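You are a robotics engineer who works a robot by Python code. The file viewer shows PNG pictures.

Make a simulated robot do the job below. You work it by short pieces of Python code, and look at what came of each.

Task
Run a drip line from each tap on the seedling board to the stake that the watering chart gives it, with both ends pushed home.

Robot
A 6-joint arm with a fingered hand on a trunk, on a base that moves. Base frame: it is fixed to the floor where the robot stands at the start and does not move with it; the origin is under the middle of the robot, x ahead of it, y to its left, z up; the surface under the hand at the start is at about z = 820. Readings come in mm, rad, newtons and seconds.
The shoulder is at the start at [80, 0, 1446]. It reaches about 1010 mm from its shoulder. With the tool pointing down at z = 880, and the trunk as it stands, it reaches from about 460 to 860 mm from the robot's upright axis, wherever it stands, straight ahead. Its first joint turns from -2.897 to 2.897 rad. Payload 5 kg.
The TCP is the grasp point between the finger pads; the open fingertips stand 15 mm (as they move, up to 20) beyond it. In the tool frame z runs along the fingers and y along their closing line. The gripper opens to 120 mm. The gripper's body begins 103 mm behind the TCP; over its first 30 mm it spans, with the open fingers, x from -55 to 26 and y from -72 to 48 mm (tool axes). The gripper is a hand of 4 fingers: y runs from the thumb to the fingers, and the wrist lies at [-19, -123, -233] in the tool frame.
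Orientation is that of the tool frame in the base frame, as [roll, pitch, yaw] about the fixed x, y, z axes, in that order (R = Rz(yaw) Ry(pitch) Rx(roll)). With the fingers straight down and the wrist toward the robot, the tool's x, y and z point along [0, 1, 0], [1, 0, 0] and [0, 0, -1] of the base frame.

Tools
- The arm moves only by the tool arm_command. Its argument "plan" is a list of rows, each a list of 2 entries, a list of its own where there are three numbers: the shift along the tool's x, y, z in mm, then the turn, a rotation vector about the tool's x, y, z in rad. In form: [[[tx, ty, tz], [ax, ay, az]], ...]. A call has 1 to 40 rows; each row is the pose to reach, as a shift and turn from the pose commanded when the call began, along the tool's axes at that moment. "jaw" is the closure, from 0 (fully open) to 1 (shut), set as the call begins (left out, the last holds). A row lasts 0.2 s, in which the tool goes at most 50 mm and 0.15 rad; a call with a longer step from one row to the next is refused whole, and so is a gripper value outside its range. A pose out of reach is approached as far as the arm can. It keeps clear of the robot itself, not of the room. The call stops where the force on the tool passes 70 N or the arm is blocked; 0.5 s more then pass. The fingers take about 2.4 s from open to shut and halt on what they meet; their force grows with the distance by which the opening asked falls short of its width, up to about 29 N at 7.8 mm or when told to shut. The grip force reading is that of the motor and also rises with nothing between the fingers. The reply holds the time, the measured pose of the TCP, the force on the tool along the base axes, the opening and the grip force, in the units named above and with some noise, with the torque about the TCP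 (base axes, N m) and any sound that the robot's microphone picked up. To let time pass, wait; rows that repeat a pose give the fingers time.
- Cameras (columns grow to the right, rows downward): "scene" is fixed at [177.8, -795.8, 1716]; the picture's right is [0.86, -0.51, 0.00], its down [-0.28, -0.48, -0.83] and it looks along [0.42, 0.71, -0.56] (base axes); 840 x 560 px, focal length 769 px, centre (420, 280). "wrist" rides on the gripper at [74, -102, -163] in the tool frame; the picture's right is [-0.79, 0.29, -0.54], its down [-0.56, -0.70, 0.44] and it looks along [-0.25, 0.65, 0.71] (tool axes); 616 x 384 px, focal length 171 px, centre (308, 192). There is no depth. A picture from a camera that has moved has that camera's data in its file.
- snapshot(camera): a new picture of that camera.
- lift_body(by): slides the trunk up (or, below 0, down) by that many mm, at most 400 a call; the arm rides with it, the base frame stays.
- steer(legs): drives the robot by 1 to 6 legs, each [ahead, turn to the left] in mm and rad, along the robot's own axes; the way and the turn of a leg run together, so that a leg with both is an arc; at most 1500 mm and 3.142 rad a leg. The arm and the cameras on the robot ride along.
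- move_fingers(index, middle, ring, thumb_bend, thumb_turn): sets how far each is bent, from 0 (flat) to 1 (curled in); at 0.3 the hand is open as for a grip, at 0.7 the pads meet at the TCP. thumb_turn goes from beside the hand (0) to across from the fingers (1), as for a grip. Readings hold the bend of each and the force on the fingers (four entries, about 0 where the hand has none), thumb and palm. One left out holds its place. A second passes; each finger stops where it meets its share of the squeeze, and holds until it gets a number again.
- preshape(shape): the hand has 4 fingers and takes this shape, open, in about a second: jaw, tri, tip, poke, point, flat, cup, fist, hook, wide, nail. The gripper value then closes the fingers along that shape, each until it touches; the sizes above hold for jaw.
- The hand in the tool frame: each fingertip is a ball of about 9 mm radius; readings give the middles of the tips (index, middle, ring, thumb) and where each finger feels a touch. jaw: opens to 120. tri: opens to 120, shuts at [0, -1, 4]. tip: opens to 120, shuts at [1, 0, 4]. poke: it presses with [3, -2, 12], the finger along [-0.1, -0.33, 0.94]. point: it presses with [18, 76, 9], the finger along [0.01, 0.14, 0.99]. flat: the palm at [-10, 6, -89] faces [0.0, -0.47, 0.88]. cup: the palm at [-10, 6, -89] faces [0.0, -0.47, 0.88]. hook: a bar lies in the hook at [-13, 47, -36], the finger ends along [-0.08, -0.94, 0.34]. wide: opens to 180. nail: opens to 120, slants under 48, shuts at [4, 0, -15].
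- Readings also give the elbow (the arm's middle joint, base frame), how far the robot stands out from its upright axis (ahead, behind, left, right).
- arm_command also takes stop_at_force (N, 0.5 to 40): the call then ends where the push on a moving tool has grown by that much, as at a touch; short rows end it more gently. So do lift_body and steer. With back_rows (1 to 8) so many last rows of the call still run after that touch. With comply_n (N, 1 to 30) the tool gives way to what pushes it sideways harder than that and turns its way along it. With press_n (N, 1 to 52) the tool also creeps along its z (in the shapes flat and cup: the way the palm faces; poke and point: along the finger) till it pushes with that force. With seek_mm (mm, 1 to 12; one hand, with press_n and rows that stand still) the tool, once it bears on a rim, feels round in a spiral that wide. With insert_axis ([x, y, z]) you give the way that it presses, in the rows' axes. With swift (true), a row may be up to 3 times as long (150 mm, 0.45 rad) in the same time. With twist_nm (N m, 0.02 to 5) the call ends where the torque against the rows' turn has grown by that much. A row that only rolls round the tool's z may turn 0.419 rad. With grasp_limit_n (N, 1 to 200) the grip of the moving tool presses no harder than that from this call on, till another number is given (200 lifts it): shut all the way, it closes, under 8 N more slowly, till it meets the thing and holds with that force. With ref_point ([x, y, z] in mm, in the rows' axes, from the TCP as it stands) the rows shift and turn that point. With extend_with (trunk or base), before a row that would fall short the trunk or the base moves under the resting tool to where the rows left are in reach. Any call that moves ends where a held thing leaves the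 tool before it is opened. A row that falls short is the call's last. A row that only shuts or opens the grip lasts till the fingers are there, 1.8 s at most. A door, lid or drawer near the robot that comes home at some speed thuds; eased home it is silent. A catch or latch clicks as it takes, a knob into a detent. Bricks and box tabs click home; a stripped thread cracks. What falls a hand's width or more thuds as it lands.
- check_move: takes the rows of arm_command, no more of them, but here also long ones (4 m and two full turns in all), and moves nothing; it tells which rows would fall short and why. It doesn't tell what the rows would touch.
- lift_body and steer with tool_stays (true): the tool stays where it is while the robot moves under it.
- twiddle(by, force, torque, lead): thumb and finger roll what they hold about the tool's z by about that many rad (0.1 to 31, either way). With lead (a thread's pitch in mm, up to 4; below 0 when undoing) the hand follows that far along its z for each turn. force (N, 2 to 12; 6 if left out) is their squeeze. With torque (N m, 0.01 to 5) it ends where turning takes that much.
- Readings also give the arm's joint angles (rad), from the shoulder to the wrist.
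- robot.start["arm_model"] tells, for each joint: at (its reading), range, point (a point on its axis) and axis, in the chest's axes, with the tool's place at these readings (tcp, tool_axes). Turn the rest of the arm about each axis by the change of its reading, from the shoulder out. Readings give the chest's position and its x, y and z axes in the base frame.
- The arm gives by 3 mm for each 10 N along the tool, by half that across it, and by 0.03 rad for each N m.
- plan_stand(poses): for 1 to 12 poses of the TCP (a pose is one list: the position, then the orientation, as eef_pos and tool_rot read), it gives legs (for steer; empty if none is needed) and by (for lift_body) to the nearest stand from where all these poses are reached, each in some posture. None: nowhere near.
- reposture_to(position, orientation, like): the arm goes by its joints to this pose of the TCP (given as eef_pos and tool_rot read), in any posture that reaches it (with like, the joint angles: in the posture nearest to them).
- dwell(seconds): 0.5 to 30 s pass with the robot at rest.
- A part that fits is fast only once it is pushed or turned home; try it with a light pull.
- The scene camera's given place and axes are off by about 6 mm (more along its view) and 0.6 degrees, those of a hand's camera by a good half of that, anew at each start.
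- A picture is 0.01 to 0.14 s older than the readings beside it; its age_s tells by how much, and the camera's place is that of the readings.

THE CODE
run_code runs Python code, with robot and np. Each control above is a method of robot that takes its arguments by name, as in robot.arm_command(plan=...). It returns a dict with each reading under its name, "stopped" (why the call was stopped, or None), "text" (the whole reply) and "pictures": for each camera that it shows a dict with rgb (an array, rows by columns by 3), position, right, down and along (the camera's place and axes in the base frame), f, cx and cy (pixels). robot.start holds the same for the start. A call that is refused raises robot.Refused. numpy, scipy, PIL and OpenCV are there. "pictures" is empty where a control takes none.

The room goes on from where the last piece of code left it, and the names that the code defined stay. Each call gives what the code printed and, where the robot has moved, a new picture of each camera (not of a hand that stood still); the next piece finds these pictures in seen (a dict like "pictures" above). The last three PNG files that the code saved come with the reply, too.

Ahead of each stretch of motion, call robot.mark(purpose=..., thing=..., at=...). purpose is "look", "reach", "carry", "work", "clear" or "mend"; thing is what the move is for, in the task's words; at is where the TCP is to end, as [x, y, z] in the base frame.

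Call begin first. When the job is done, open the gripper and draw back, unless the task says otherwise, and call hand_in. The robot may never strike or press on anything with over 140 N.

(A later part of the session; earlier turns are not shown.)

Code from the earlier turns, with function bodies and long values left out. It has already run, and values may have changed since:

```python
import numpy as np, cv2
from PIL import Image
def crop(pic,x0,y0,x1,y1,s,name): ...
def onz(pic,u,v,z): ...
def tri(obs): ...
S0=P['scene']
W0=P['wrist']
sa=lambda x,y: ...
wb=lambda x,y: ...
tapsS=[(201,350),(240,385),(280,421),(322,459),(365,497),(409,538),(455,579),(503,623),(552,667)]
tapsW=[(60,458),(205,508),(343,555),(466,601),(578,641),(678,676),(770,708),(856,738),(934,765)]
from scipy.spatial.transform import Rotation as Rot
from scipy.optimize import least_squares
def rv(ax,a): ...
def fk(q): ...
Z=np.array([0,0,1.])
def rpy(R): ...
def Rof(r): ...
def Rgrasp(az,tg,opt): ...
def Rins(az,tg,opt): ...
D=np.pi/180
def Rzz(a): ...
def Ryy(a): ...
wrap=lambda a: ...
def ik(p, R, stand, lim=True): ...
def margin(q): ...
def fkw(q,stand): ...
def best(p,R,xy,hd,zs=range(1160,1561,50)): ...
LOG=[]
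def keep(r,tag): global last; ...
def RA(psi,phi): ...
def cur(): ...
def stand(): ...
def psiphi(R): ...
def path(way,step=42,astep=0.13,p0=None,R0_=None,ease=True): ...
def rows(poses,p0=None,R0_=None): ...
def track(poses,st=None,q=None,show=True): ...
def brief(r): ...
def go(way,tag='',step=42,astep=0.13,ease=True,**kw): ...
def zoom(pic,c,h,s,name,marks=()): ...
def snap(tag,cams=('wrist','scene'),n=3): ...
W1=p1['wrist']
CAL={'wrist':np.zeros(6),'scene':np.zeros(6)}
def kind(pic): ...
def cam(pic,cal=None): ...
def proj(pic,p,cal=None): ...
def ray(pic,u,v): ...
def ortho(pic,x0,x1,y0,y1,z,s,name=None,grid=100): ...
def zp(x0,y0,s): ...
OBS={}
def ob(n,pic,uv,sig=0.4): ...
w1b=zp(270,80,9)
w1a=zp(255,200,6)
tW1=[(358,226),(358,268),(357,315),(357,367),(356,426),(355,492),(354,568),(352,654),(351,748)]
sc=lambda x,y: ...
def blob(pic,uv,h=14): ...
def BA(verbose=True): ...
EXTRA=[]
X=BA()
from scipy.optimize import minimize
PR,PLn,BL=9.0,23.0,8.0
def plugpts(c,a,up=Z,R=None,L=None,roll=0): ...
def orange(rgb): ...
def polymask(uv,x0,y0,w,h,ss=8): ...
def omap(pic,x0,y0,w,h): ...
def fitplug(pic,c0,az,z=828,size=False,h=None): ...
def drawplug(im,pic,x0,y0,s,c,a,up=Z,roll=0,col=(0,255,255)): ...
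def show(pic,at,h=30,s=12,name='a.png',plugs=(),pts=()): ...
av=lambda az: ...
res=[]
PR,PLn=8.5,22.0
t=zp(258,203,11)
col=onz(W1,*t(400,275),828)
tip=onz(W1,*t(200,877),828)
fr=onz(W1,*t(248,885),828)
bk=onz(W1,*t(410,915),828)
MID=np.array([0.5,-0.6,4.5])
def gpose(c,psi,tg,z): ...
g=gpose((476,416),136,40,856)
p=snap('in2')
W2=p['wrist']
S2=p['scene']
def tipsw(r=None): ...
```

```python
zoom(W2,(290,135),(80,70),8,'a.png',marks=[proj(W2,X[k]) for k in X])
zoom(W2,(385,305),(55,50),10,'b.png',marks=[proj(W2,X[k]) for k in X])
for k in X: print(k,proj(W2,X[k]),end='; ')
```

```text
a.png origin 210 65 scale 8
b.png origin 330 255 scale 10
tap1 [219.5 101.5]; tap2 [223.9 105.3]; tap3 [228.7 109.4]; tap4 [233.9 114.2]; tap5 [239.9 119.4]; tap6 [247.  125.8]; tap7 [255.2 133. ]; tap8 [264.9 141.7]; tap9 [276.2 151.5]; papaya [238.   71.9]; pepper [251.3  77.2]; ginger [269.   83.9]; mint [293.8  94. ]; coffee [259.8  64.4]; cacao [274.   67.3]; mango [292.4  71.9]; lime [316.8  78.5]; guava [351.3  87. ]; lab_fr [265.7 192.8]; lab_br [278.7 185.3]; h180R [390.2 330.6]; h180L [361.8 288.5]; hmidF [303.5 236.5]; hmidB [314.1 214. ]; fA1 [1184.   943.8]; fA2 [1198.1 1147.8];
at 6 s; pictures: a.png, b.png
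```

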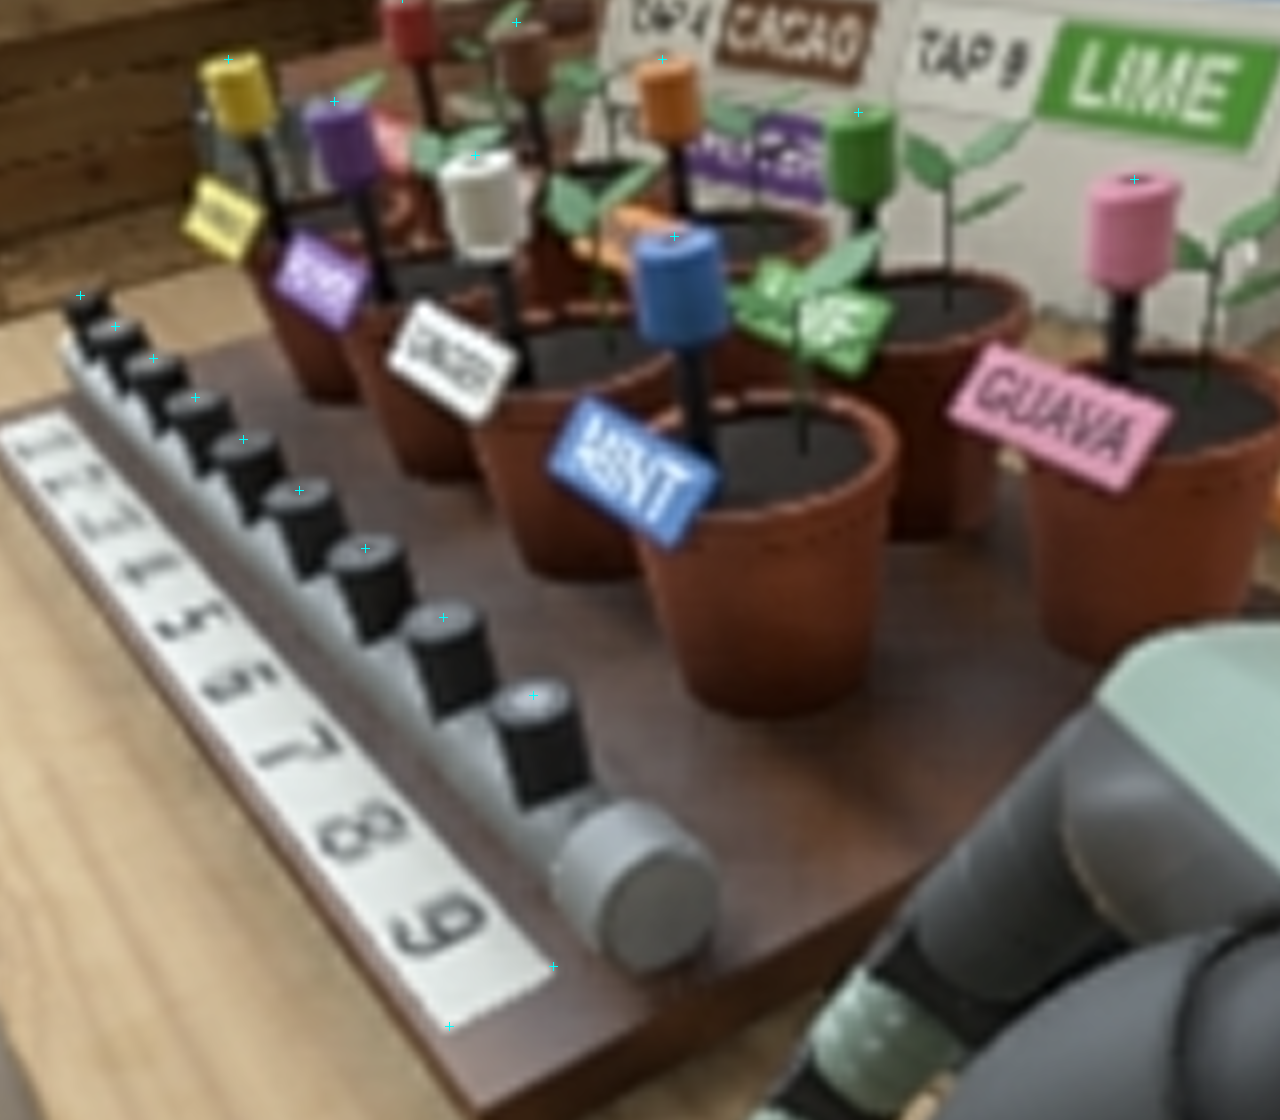

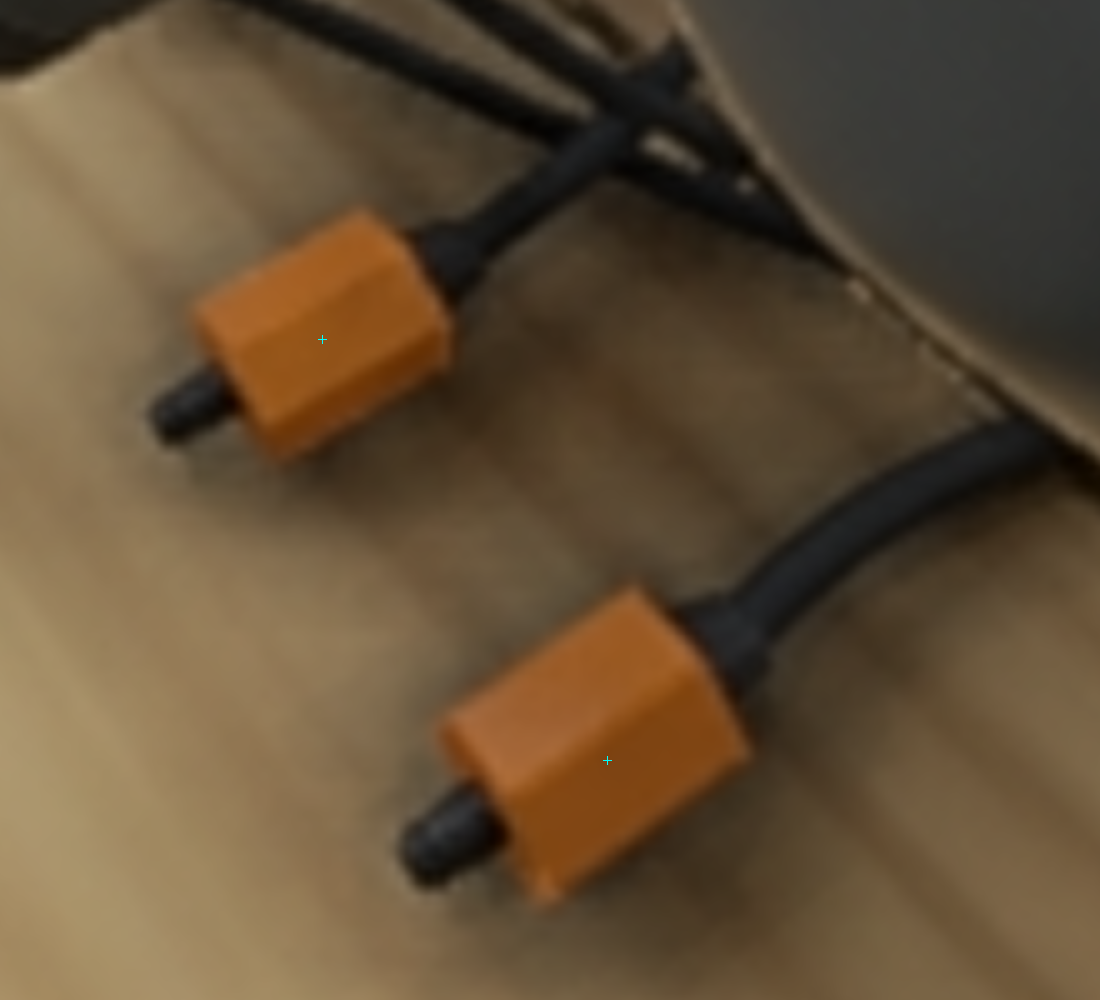

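```python
t=zp(210,65,8)
for k,a in {'tap9':(533,703),'tap8':(443,619),'tap7':(366,551),'tap6':(300,494),'tap5':(244,444),'tap4':(195,402),'tap3':(152,363),'tap2':(115,329),'mint':(675,241),'guava':(1136,184),'ginger':(477,162),'pepper':(337,106),'papaya':(233,63),'lime':(860,113),'mango':(666,64),'lab_fr':(447,1032),'lab_br':(556,968)}.items(): ob(k,W2,t(*a))
t=zp(330,255,10)
ob('h180L',W2,t(325,336),0.6);ob('h180R',W2,t(595,748),0.8)
ob('h180Rt',W2,t(428,858));ob('h180Lt',W2,t(172,422));t=zp(258,203,11);ob('h180Rt',W1,t(206,876));ob('h180Lt',W1,t(272,624))
X=BA(False)
for k in('tap1','tap9','papaya','mint','h180R','h180L','h180Rt','h180Lt','hmidF','hmidB'): print(k,X[k])
t=zp(258,203,11);tip=onz(W1,*t(303,120),828);col=onz(W1,*t(400,275),828);print(tip,col)
```

```text
cal [0.7, 3.95, -4.45, -0.05, 0.22, -0.54, -3.59, 0.5, -3.03, 0.04, -1.51, 0.72] sd [0.8, 1.41, 1.03, 0.17, 0.23, 0.33, 4.33, 3.65, 5.09, 0.24, 0.3, 0.38] rms 0.5253180286933467
tap1 [444.7 903.6 879.9]
tap9 [495.4 548.9 879.7]
papaya [518.7 877.9 943.5]
mint [558.2 595.4 943.2]
h180R [501.8 291.7 825.6]
h180L [502.5 330.3 824.5]
h180Rt [482.9 293.1 827.9]
h180Lt [483.2 331.  828. ]
hmidF [475.  416.7 824.2]
hmidB [504.6 441.  826.5]
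[464.3 429.  828. ] [490.5 398.3 828. ]
at 6 s; pictures: none, as the robot has not moved
```

```python
MID=np.array([1.0,-0.9,4.5])
r=go([gpose((476.3,415.3),133,40,842),gpose((476.3,415.3),133,40,823)],'down1',step=6,stop_at_force=3)
print(tipsw())
p=snap('down1',('wrist',));W=p['wrist']
show(W,tipsw()[[0,3]].mean(0),(35,32),14,'a.png',[([476.3,415.3,827],av(133))],pts=tipsw()[[0,3]]);
```

```text
rows 7 margin 0.85 maxjump 0.03 elbow z 1059 wrist z 992 end q [-0.46, 0.24, 0.0, 1.24, 0.86, -1.07, -0.32]
t 7.6 pos [478.6 414.6 835.6] psi,phi 133.0 39.9 F [-0.2, -0.2, 0.3] T [0.01, 0.02, 0.02] w 22.4 gf 0.1 ff [0.0, 0.1, 0.1, 0.0, 0.7, 0.0] stopped stopped in row 7: the force on the tool changed by as much as was asked; the commanded pose now lies on the row's line, as far along as the tool got
  tips [2.2, 20.1, 5.1] [0.9, -22.2, 4.0] q [-0.461, 0.237, 0.0, 1.279, 0.846, -1.091, -0.291] chest z 1445.9
  | touch: [-, -, -, [-7.1, -23.5, 15.2]]
  | joints allow a turn about the tool's z of: [2.269, -0.873]
  | stopped in row 7: the force on the tool changed by as much as was asked; the commanded pose now lies on the row's line, as far along as the tool got
[[489.9 431.9 833.1]
 [506.3 379.5 871.2]
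 [517.9 361.3 864.5]
 [460.2 401.8 833.1]]
a.png origin 267 192 scale 14
at 8 s; pictures: scene, wrist, a.png
```

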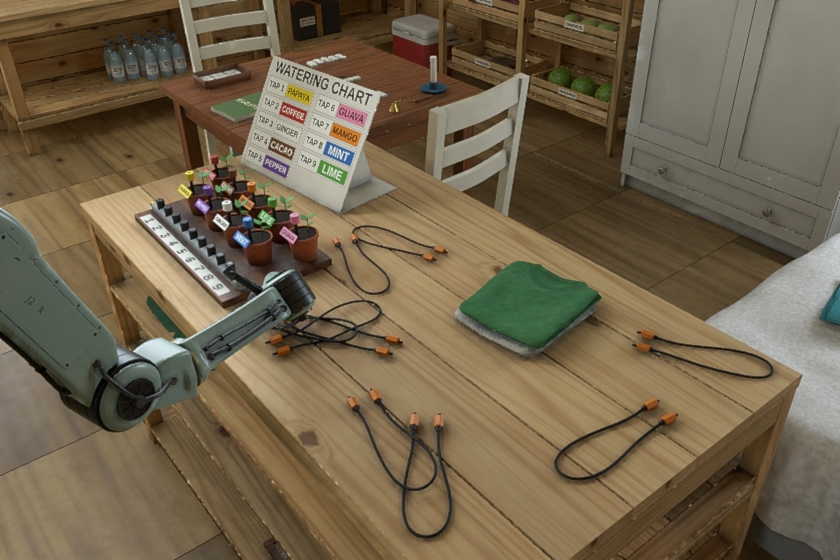

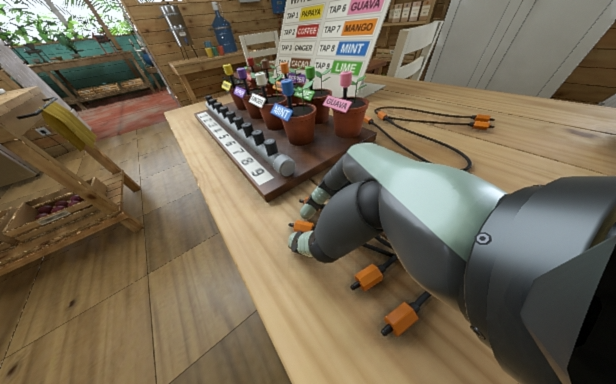

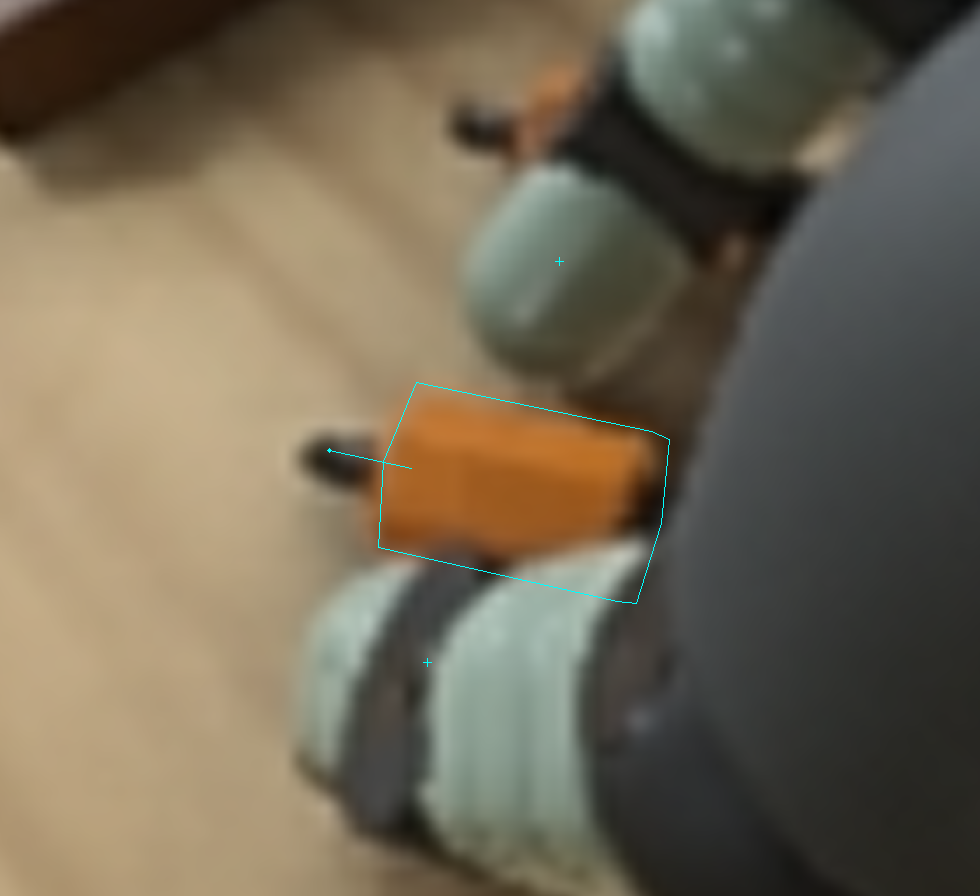

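```python
ZT=819.5
def hold(n=1,**kw):
    r=robot.arm_command(plan=[[[0,0,0],[0,0,0]]]*n,**kw);keep(r,'');brief(r);return r
r=hold(1,jaw=1.0,grasp_limit_n=20)
p=snap('grip1',('wrist',));W=p['wrist']
show(W,tipsw()[[0,3]].mean(0),(35,32),14,'a.png',[([475.3,416.3,827],av(133))],pts=tipsw()[[0,3]]);
```

```text
t 9.1 pos [478.5 413.7 836.5] psi,phi 133.1 40.0 F [-0.4, 1.4, 2.6] T [0.02, -0.01, 0.0] w 9.2 gf 20.0 ff [14.9, 0.0, 0.0, 0.0, 12.3, 0.0] stopped None
  tips [2.2, 7.5, 2.6] [1.1, -7.4, 1.0] q [-0.461, 0.236, 0.0, 1.283, 0.846, -1.091, -0.29] chest z 1446.0
  | mean force: [-0.21, 0.1, 1.61]
  | touch: [[-0.2, 6.2, 8.2], -, -, [-0.1, -3.3, 3.9]]
  | joints allow a turn about the tool's z of: [2.269, -0.873]
a.png origin 269 192 scale 14
at 9 s; pictures: scene, wrist, a.png
```

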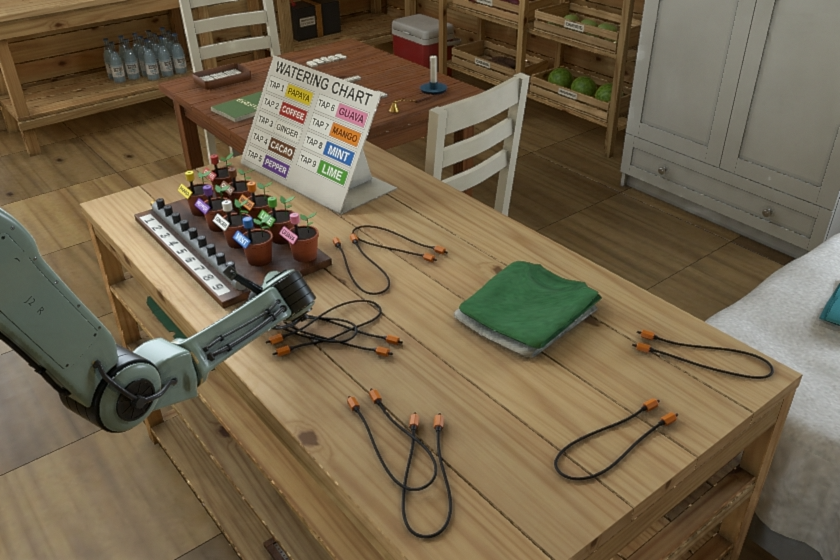

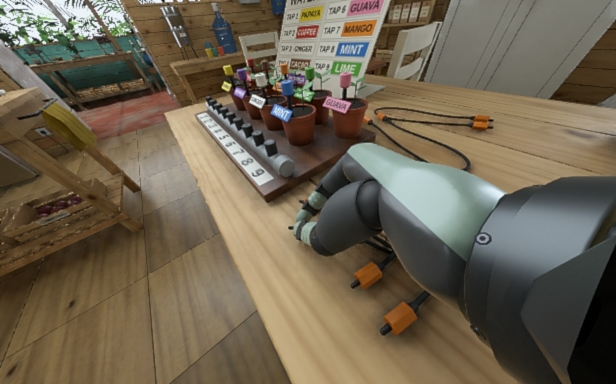

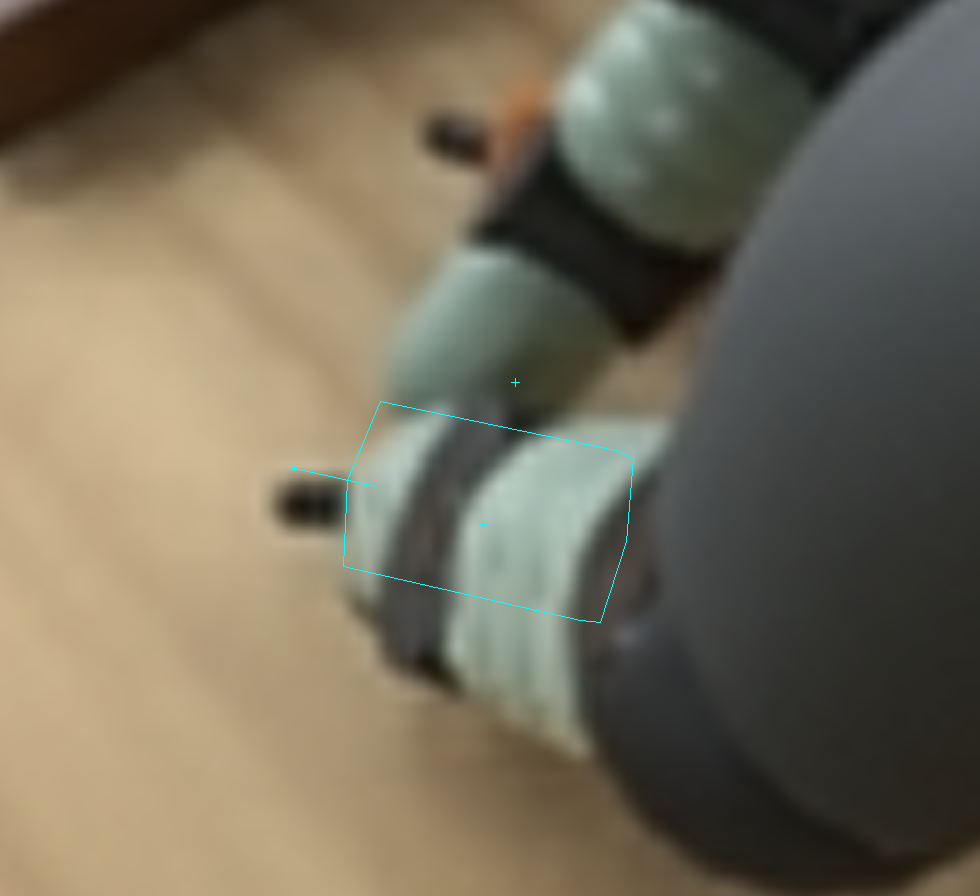

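```python
print(last['text'])
robot.mark(purpose='carry',thing='drip line plug',at=[478,414,872])
p0,R0c=cur()
r=go([(p0+[0,0,35],R0c)],'lift1',step=12)
p=snap('lift1');W=p['wrist']
show(W,tipsw()[[0,3]].mean(0),(35,32),14,'a.png',pts=tipsw()[[0,3]]);
```

```text
time_s: 9.1
eef_pos: [478.5, 413.7, 836.5]
tool_rot: [3.139, -0.698, 2.325]
ft_force: [-0.4, 1.4, 2.6]
mean force: [-0.21, 0.1, 1.61]
torque: [0.02, -0.01, 0.0]
grip_width: 9.2
gripper_force: 20.0
shape: tip
bend: [0.71, 0.97, 0.99, 0.68, 1.0]
finger forces: [14.9, 0.0, 0.0, 0.0, 12.3, 0.0]
fingertips: [[2.2, 7.5, 2.6], [-11.6, -4.8, -62.5], [-33.2, -7.9, -71.8], [1.1, -7.4, 1.0]]
touch: [[-0.2, 6.2, 8.2], -, -, [-0.1, -3.3, 3.9]]
joint angles: [-0.461, 0.236, 0.0, 1.283, 0.846, -1.091, -0.29]
elbow: [197.6, 59.1, 1057.6]
joints allow a turn about the tool's z of: [2.269, -0.873]
trunk travel left (down, up): [-725.0, 115.0]
robot x, y, heading: [-0.4, 0.4, -0.0]
stands out: [583.0, 296.0, 438.0, 338.0]
chest position: [0.4, 0.7, 1446.0]
chest axes: [[1.0, 0.0, 0.0002], [0.0, 1.0, 0.0], [-0.0002, 0.0, 1.0]]
rows 4 margin 0.84 maxjump 0.04 elbow z 1058 wrist z 1009 end q [-0.46, 0.22, 0.0, 1.4, 0.81, -1.16, -0.21]
t 10.8 pos [477.1 413.6 872. ] psi,phi 133.0 39.8 F [-0.5, -0.4, 0.0] T [-0.03, 0.02, -0.02] w 8.5 gf 10.7 ff [0.0, 0.0, 0.1, 0.0, 0.0, 0.1] stopped None
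  tips [2.3, 5.8, 3.1] [0.5, -6.7, 0.4] q [-0.461, 0.223, 0.0, 1.401, 0.808, -1.164, -0.202] chest z 1445.9
  | joints allow a turn about the tool's z of: [2.443, -1.047]
a.png origin 268 191 scale 14
at 11 s; pictures: scene, wrist, a.png
```

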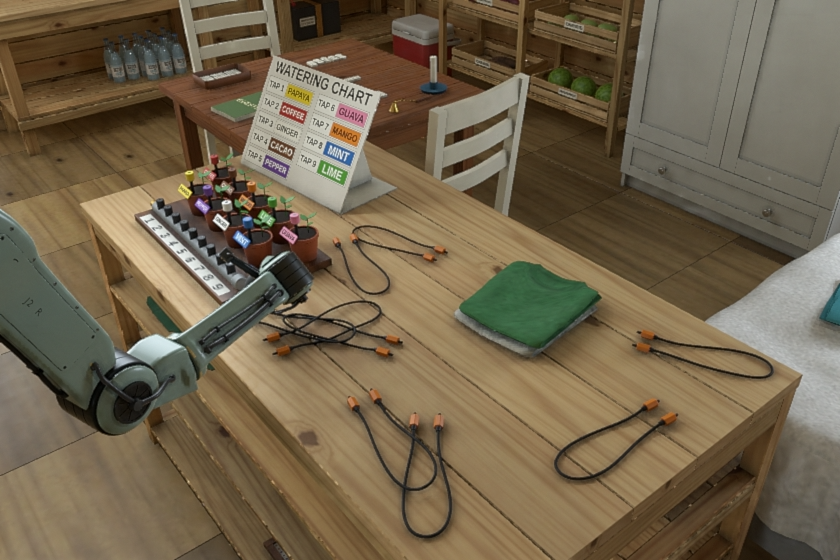

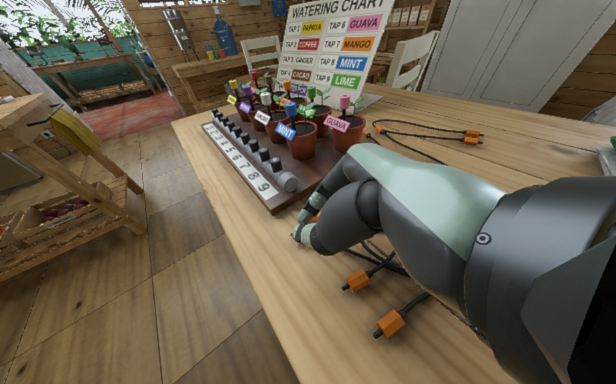

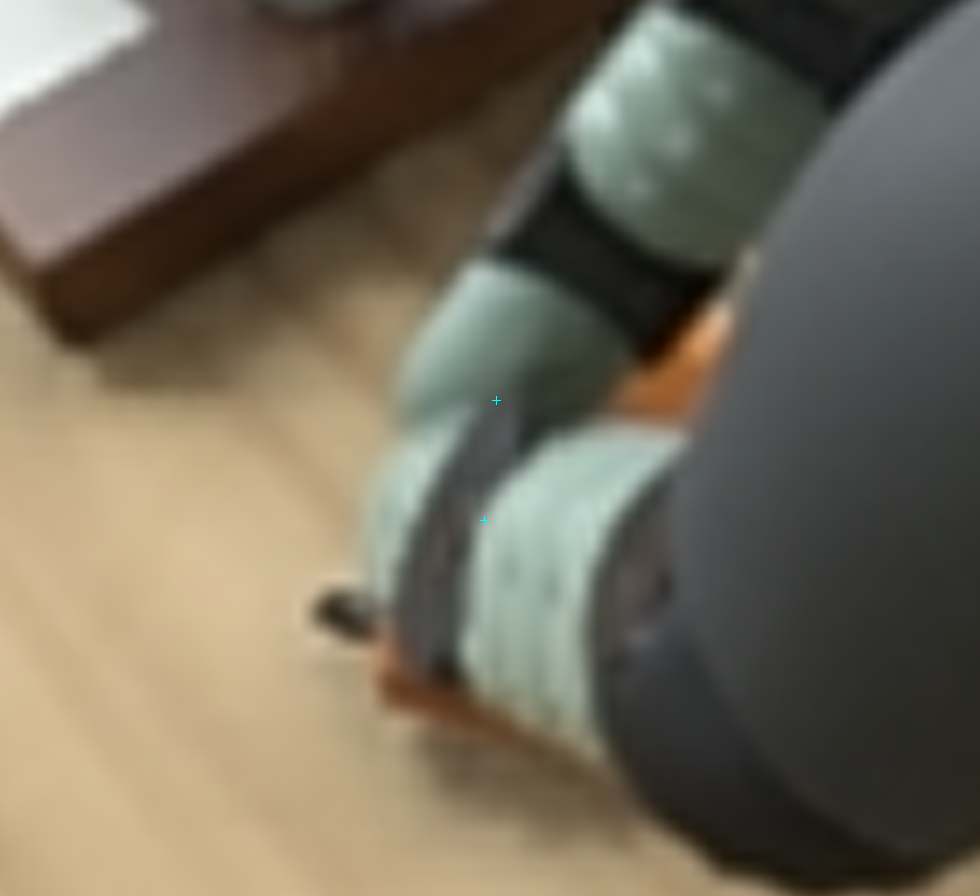

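```python
robot.mark(purpose='mend',thing='drip line plug',at=[476,415,835])
r=keep(robot.preshape(shape='nail'),'');print(r['text'])
p=snap('nail_open',('wrist',));W=p['wrist']
show(W,[476,415,828],(35,32),14,'a.png',[([475.3,416.3,827.5],av(133))]);
```

```text
time_s: 12.1
eef_pos: [477.2, 413.6, 871.9]
tool_rot: [-3.14, -0.694, 2.321]
ft_force: [0.2, -0.2, -0.1]
torque: [-0.03, 0.01, -0.01]
grip_width: 109.5
gripper_force: 0.1
shape: nail
bend: [0.33, 0.93, 0.95, 0.35, 0.98]
finger forces: [0.0, 0.0, 0.0, 0.0, 0.0, 0.0]
fingertips: [[-0.4, 61.8, 4.7], [-11.6, -5.3, -56.0], [-32.8, -7.8, -65.4], [0.4, -66.8, 3.3]]
joint angles: [-0.461, 0.223, 0.0, 1.4, 0.808, -1.162, -0.204]
elbow: [194.7, 57.1, 1060.5]
trunk travel left (down, up): [-725.0, 115.0]
robot x, y, heading: [-0.4, 0.4, -0.0]
stands out: [583.0, 296.0, 474.0, 338.0]
chest position: [0.8, 0.9, 1445.9]
chest axes: [[1.0, 0.0, 0.0], [0.0, 1.0, -0.0001], [0.0, 0.0001, 1.0]]
a.png origin 271 209 scale 14
at 12 s; pictures: scene, wrist, a.png
```

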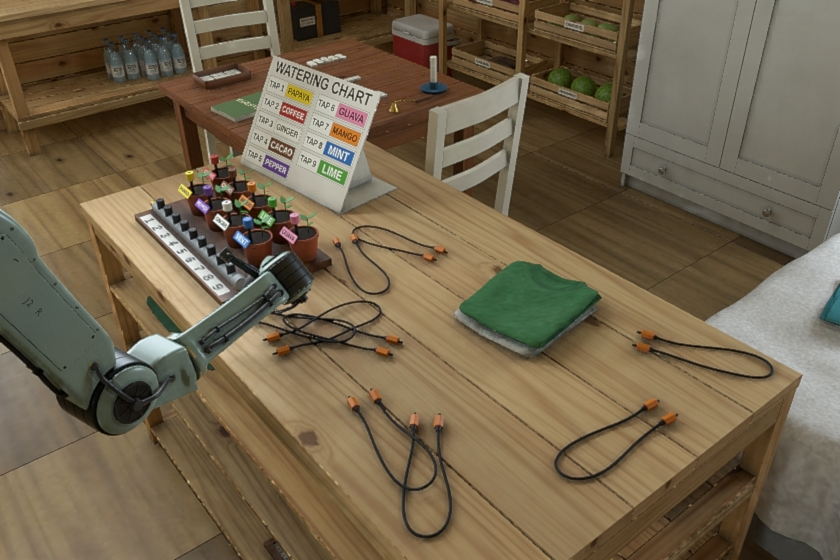

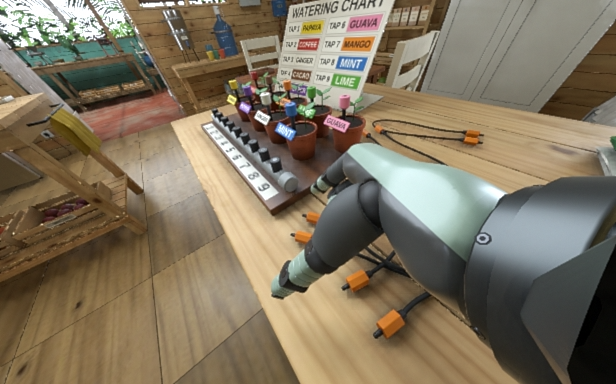

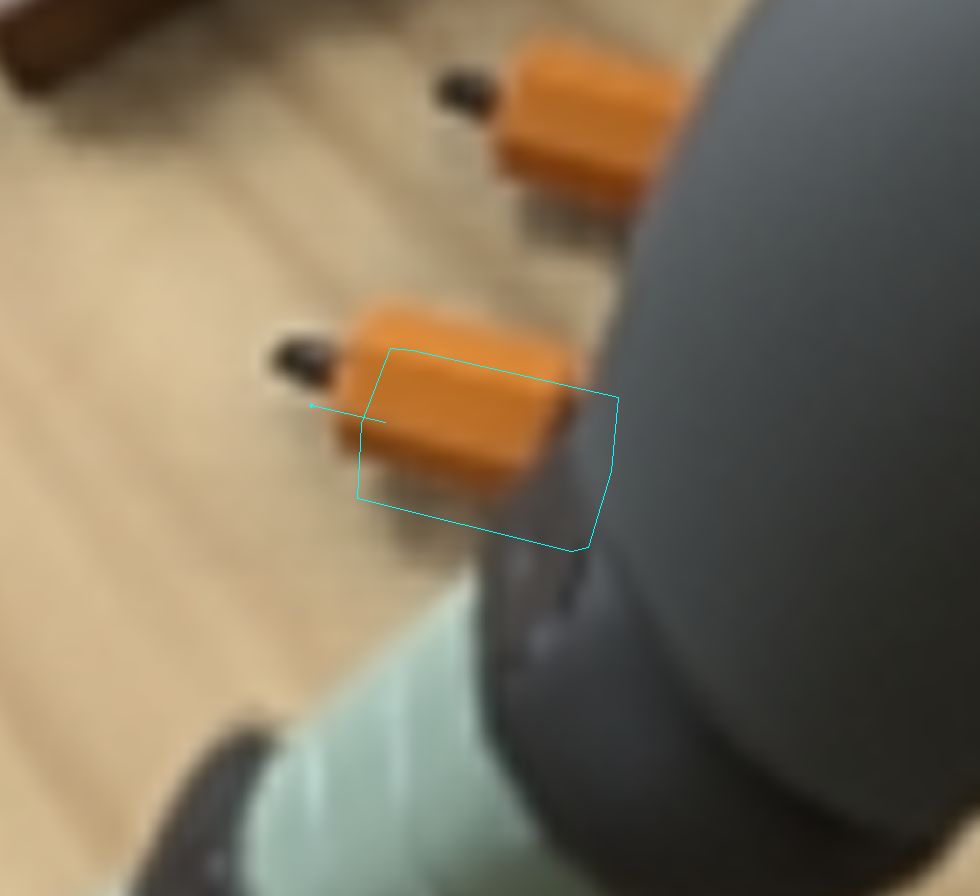

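```python
t=zp(271,209,14);ZP=827.5
tip=onz(W,*t(280,353),ZP);tip2=onz(W,*t(445,86),ZP);print(tip,tip2)
print(fitplug(W,(478,421),133,ZP))
c=tip-19*av(133);print(c,tip2-19*av(133))
show(W,[476,415,828],(35,32),14,'a.png',[(c,av(133)),(tip2-19*av(133),av(133))]);
R=RA(133,25);MID=np.array([3,0,-8.])
r=go([(np.array([c[0],c[1],858])-R@MID,R)],'',jaw=0.78)
print(last['bend'],last['fingertips'],tipsw())
p=snap('nail_n',('wrist',));W=p['wrist']
show(W,tipsw()[[0,3]].mean(0),(45,40),12,'b.png',[(c,av(133))],pts=tipsw()[[0,3]]);
```

```text
[462.2 437.3 827.5] [493.1 457.9 827.5]
(array([474.9, 423. , 141.4]), np.float64(25.57632467364477))
[475.2 423.4 827.5] [506.  444.  827.5]
a.png origin 271 209 scale 14
rows 3 margin 0.86 maxjump 0.15 elbow z 1054 wrist z 1044 end q [-0.59, 0.2, 0.0, 1.48, 0.51, -1.1, -0.12]
t 13.5 pos [475.7 424.2 848.9] psi,phi 133.1 25.5 F [-0.1, 0.6, 0.1] T [0.04, -0.01, -0.02] w 78.8 gf 0.1 ff [0.0, 0.1, 0.0, 0.0, 0.0, 0.1] stopped None
  tips [-0.1, 51.2, 5.2] [-0.1, -46.3, 3.5] q [-0.581, 0.201, 0.0, 1.468, 0.524, -1.089, -0.129] chest z 1445.9
  | joints allow a turn about the tool's z of: [2.443, -1.396]
[0.42, 0.93, 0.95, 0.45, 0.99] [[-0.1, 51.2, 5.2], [-11.6, -5.3, -56.0], [-32.8, -7.8, -65.4], [-0.1, -46.3, 3.5]] [[511.7 460.8 844.5]
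 [495.2 395.1 894.4]
 [509.2 376.5 893.8]
 [440.9 393.6 845.4]]
b.png origin 258 182 scale 12
at 14 s; pictures: scene, wrist, a.png, b.png
```

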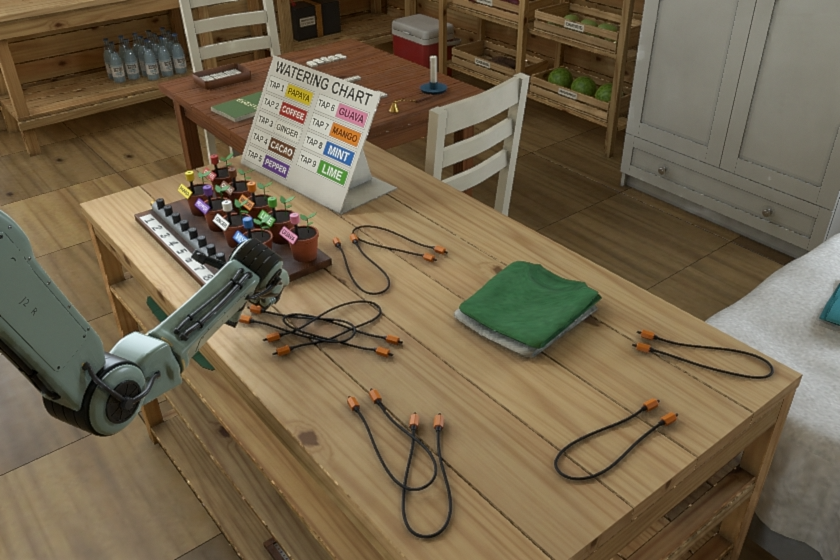

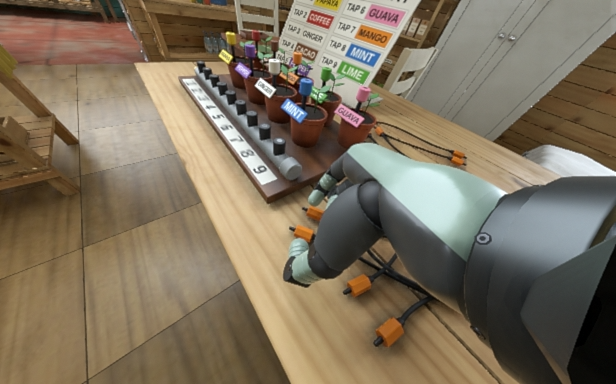

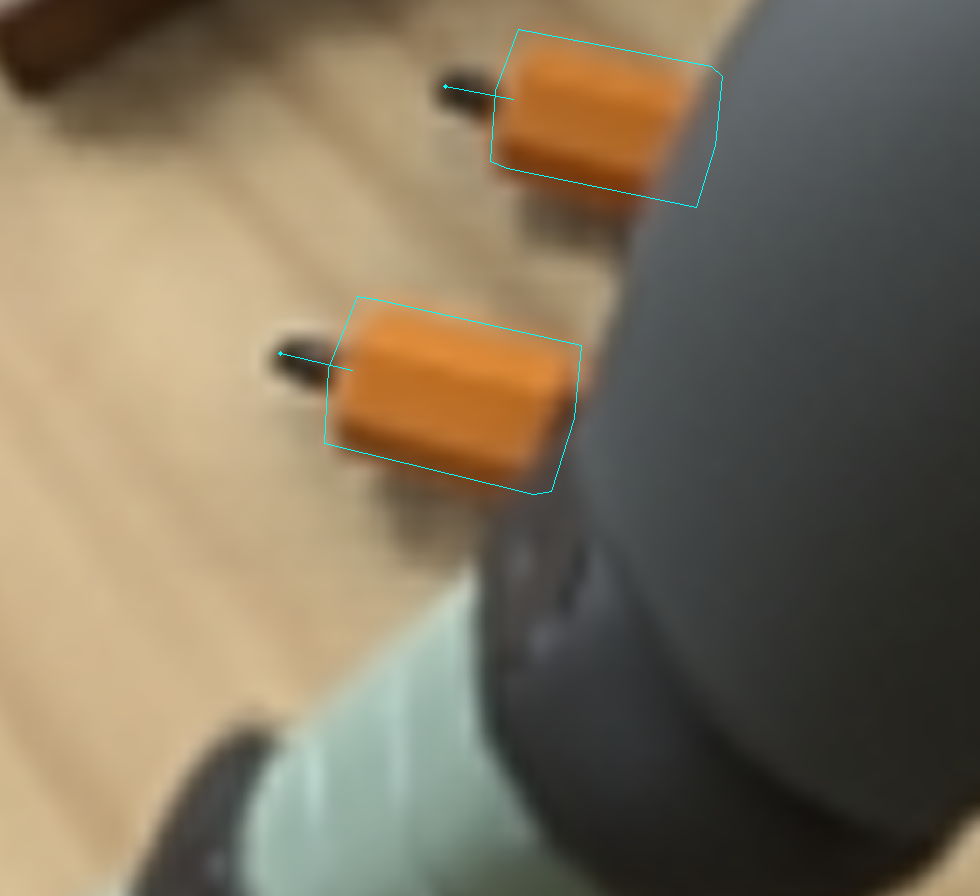

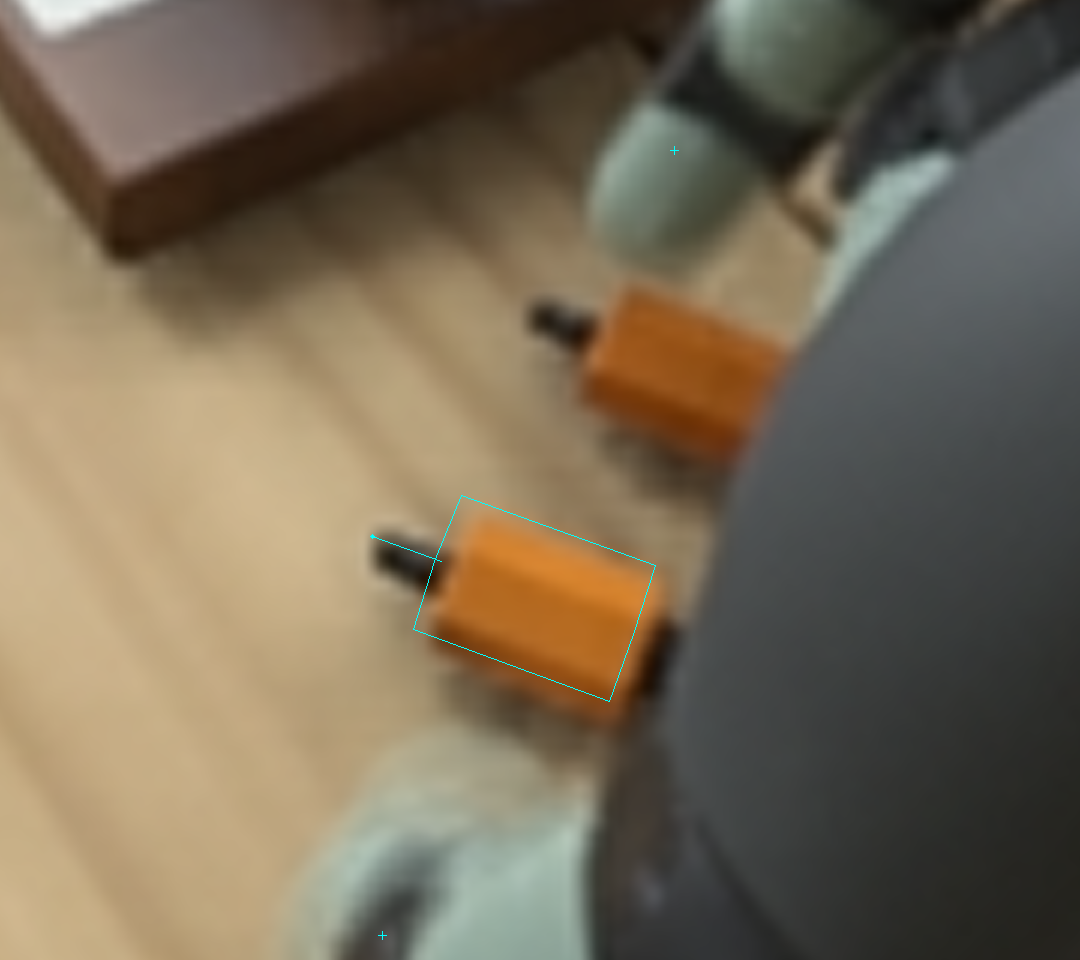

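```python
r=keep(robot.dwell(seconds=0.5),'');brief(r);print(last['bend'],last['fingertips'],tipsw())
p=snap('nail_n');W=p['wrist']
show(W,tipsw()[[0,3]].mean(0),(45,40),12,'a.png',[(c,av(133))],pts=tipsw()[[0,3]]);
show(p['scene'],tipsw()[[0,3]].mean(0),(40,35),12,'b.png',[(c,av(133))],pts=tipsw());
```

```text
t 14.9 pos [475.7 424.1 849. ] psi,phi 133.1 25.6 F [0.5, 0.3, -0.1] T [0.02, -0.01, -0.01] w 25.0 gf 0.1 ff [0.0, 0.0, 0.0, 0.1, 0.0, 0.1] stopped None
  tips [4.8, 17.7, -15.8] [2.9, -23.1, -17.0] q [-0.579, 0.201, 0.0, 1.468, 0.525, -1.089, -0.129] chest z 1445.9
  | mean force: [-0.51, -0.29, -0.08]
[0.73, 0.94, 0.96, 0.48, 1.0] [[4.8, 17.7, -15.8], [-11.7, -4.0, -57.5], [-33.2, -7.8, -66.9], [2.9, -23.1, -17.0]] [[490.3 434.3 865.4]
 [496.8 395.3 895.8]
 [510.  375.6 894.9]
 [462.  404.8 865.5]]
a.png origin 264 178 scale 12
b.png origin 203 268 scale 12
at 15 s; pictures: scene, wrist, a.png, b.png
```

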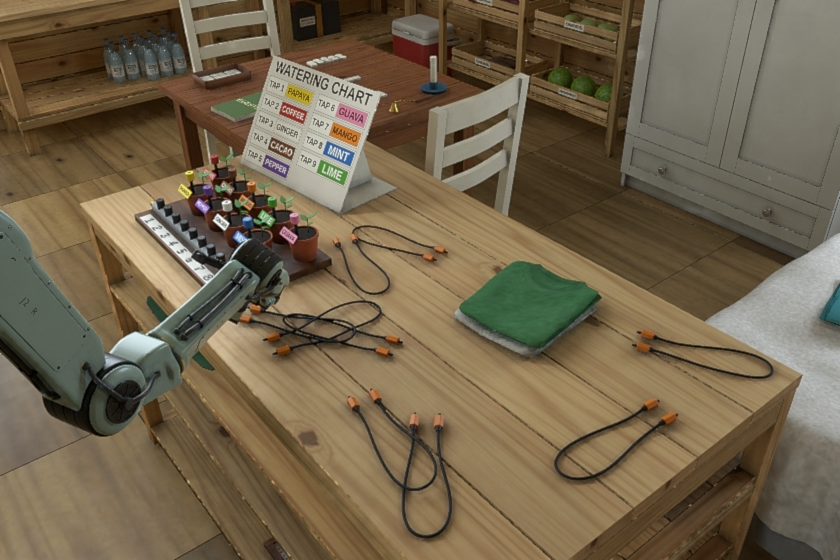

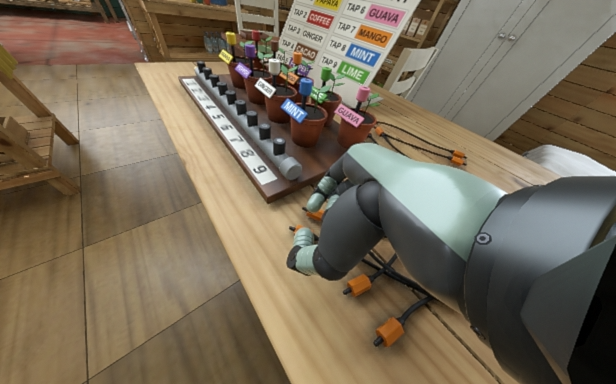

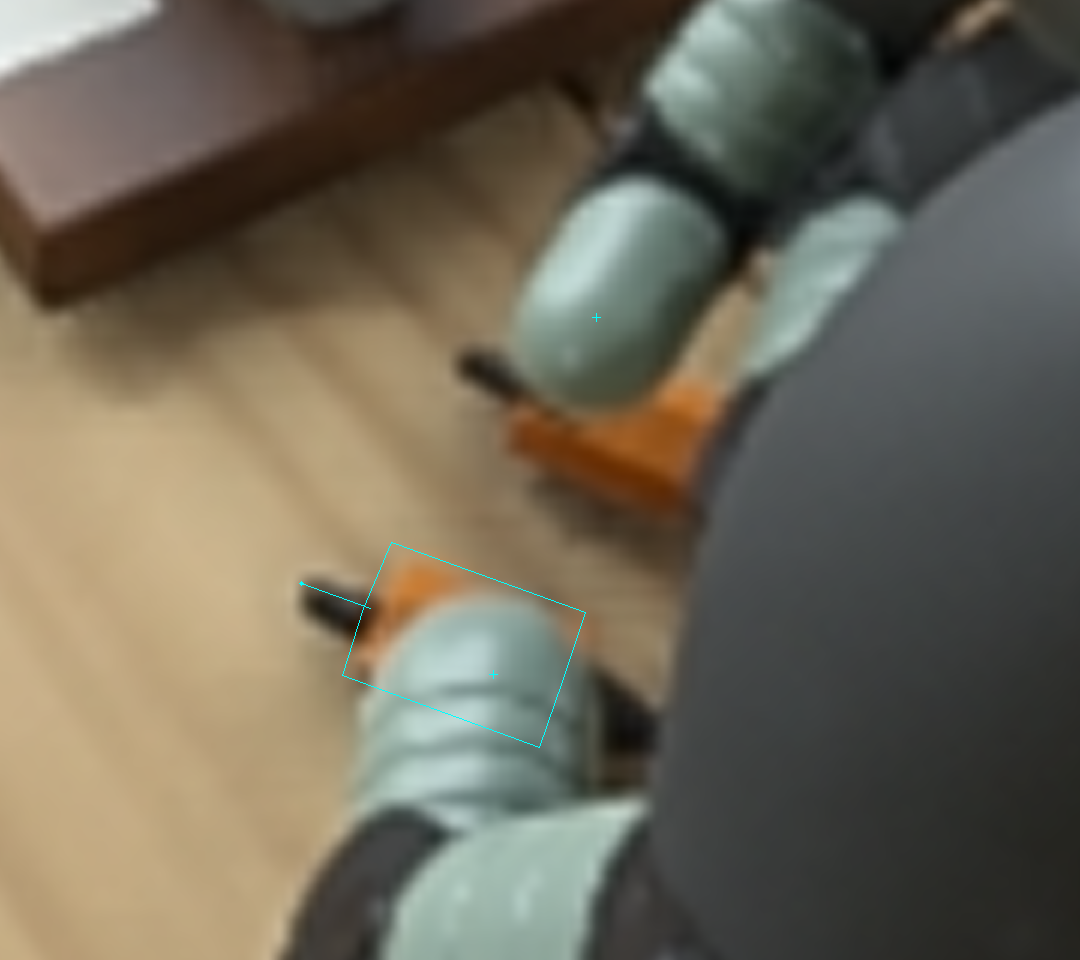

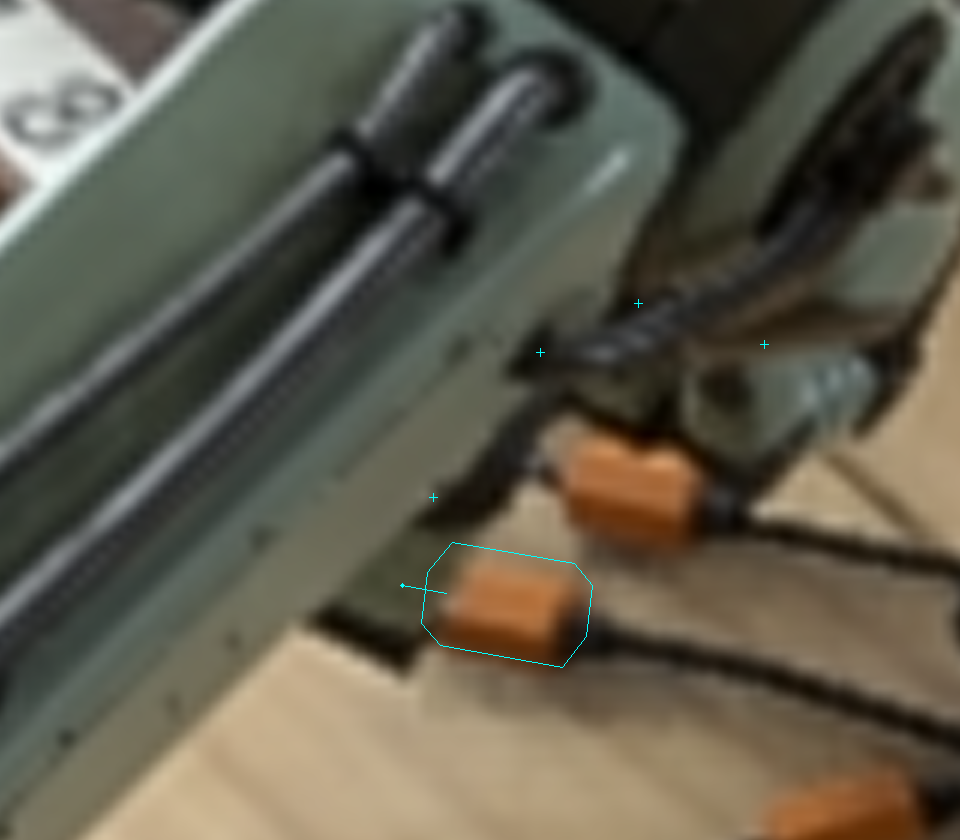

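```python
t=zp(264,178,12);tip=onz(W,*t(306,594),ZP);print(tip)
Wp=[l for l in LOG if l['tag']=='nail_open'][0]['pics']['wrist']
print(tri([(W,*t(306,594)),(Wp,*zp(271,209,14)(280,353))]))
c=tip-19.5*av(133);print(c)
MID=np.array([3.9,-2.7,-16.4])
r=go([gpose(c,133,25,845),gpose(c,133,25,826)],'',step=8,stop_at_force=3)
print(tipsw())
p=snap('down2',('wrist',));W=p['wrist']
show(W,tipsw()[[0,3]].mean(0),(35,32),14,'a.png',[(c,av(133))],pts=tipsw()[[0,3]]);
```

```text
[462.1 435.9 827.5]
(array([461.5, 434.8, 830.7]), [array([ 0.1, -0.4]), array([-0.1,  0.3])])
[475.4 421.7 827.5]
rows 6 margin 0.93 maxjump 0.03 elbow z 1055 wrist z 1013 end q [-0.59, 0.21, 0.0, 1.35, 0.54, -0.99, -0.18]
t 16.8 pos [475.6 425.2 824.7] psi,phi 132.5 24.9 F [-0.6, -0.2, 0.8] T [0.03, -0.03, -0.02] w 26.2 gf 0.0 ff [1.0, 0.0, 0.0, 0.0, 0.0, 0.1] stopped stopped in row 5: the force on the tool changed by as much as was asked; the commanded pose now lies on the row's line, as far along as the tool got
  tips [4.5, 23.0, -15.3] [3.1, -22.9, -15.6] q [-0.592, 0.204, 0.0, 1.401, 0.52, -1.026, -0.145] chest z 1445.9
  | touch: [[0.1, 31.8, -9.1], -, -, -]
  | joints allow a turn about the tool's z of: [2.269, -1.222]
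  | stopped in row 5: the force on the tool changed by as much as was asked; the commanded pose now lies on the row's line, as far along as the tool got
[[494.2 439.  840.5]
 [495.7 397.3 870.2]
 [509.  378.2 869.9]
 [461.3 407.  840.2]]
a.png origin 276 186 scale 14
at 17 s; pictures: scene, wrist, a.png
```

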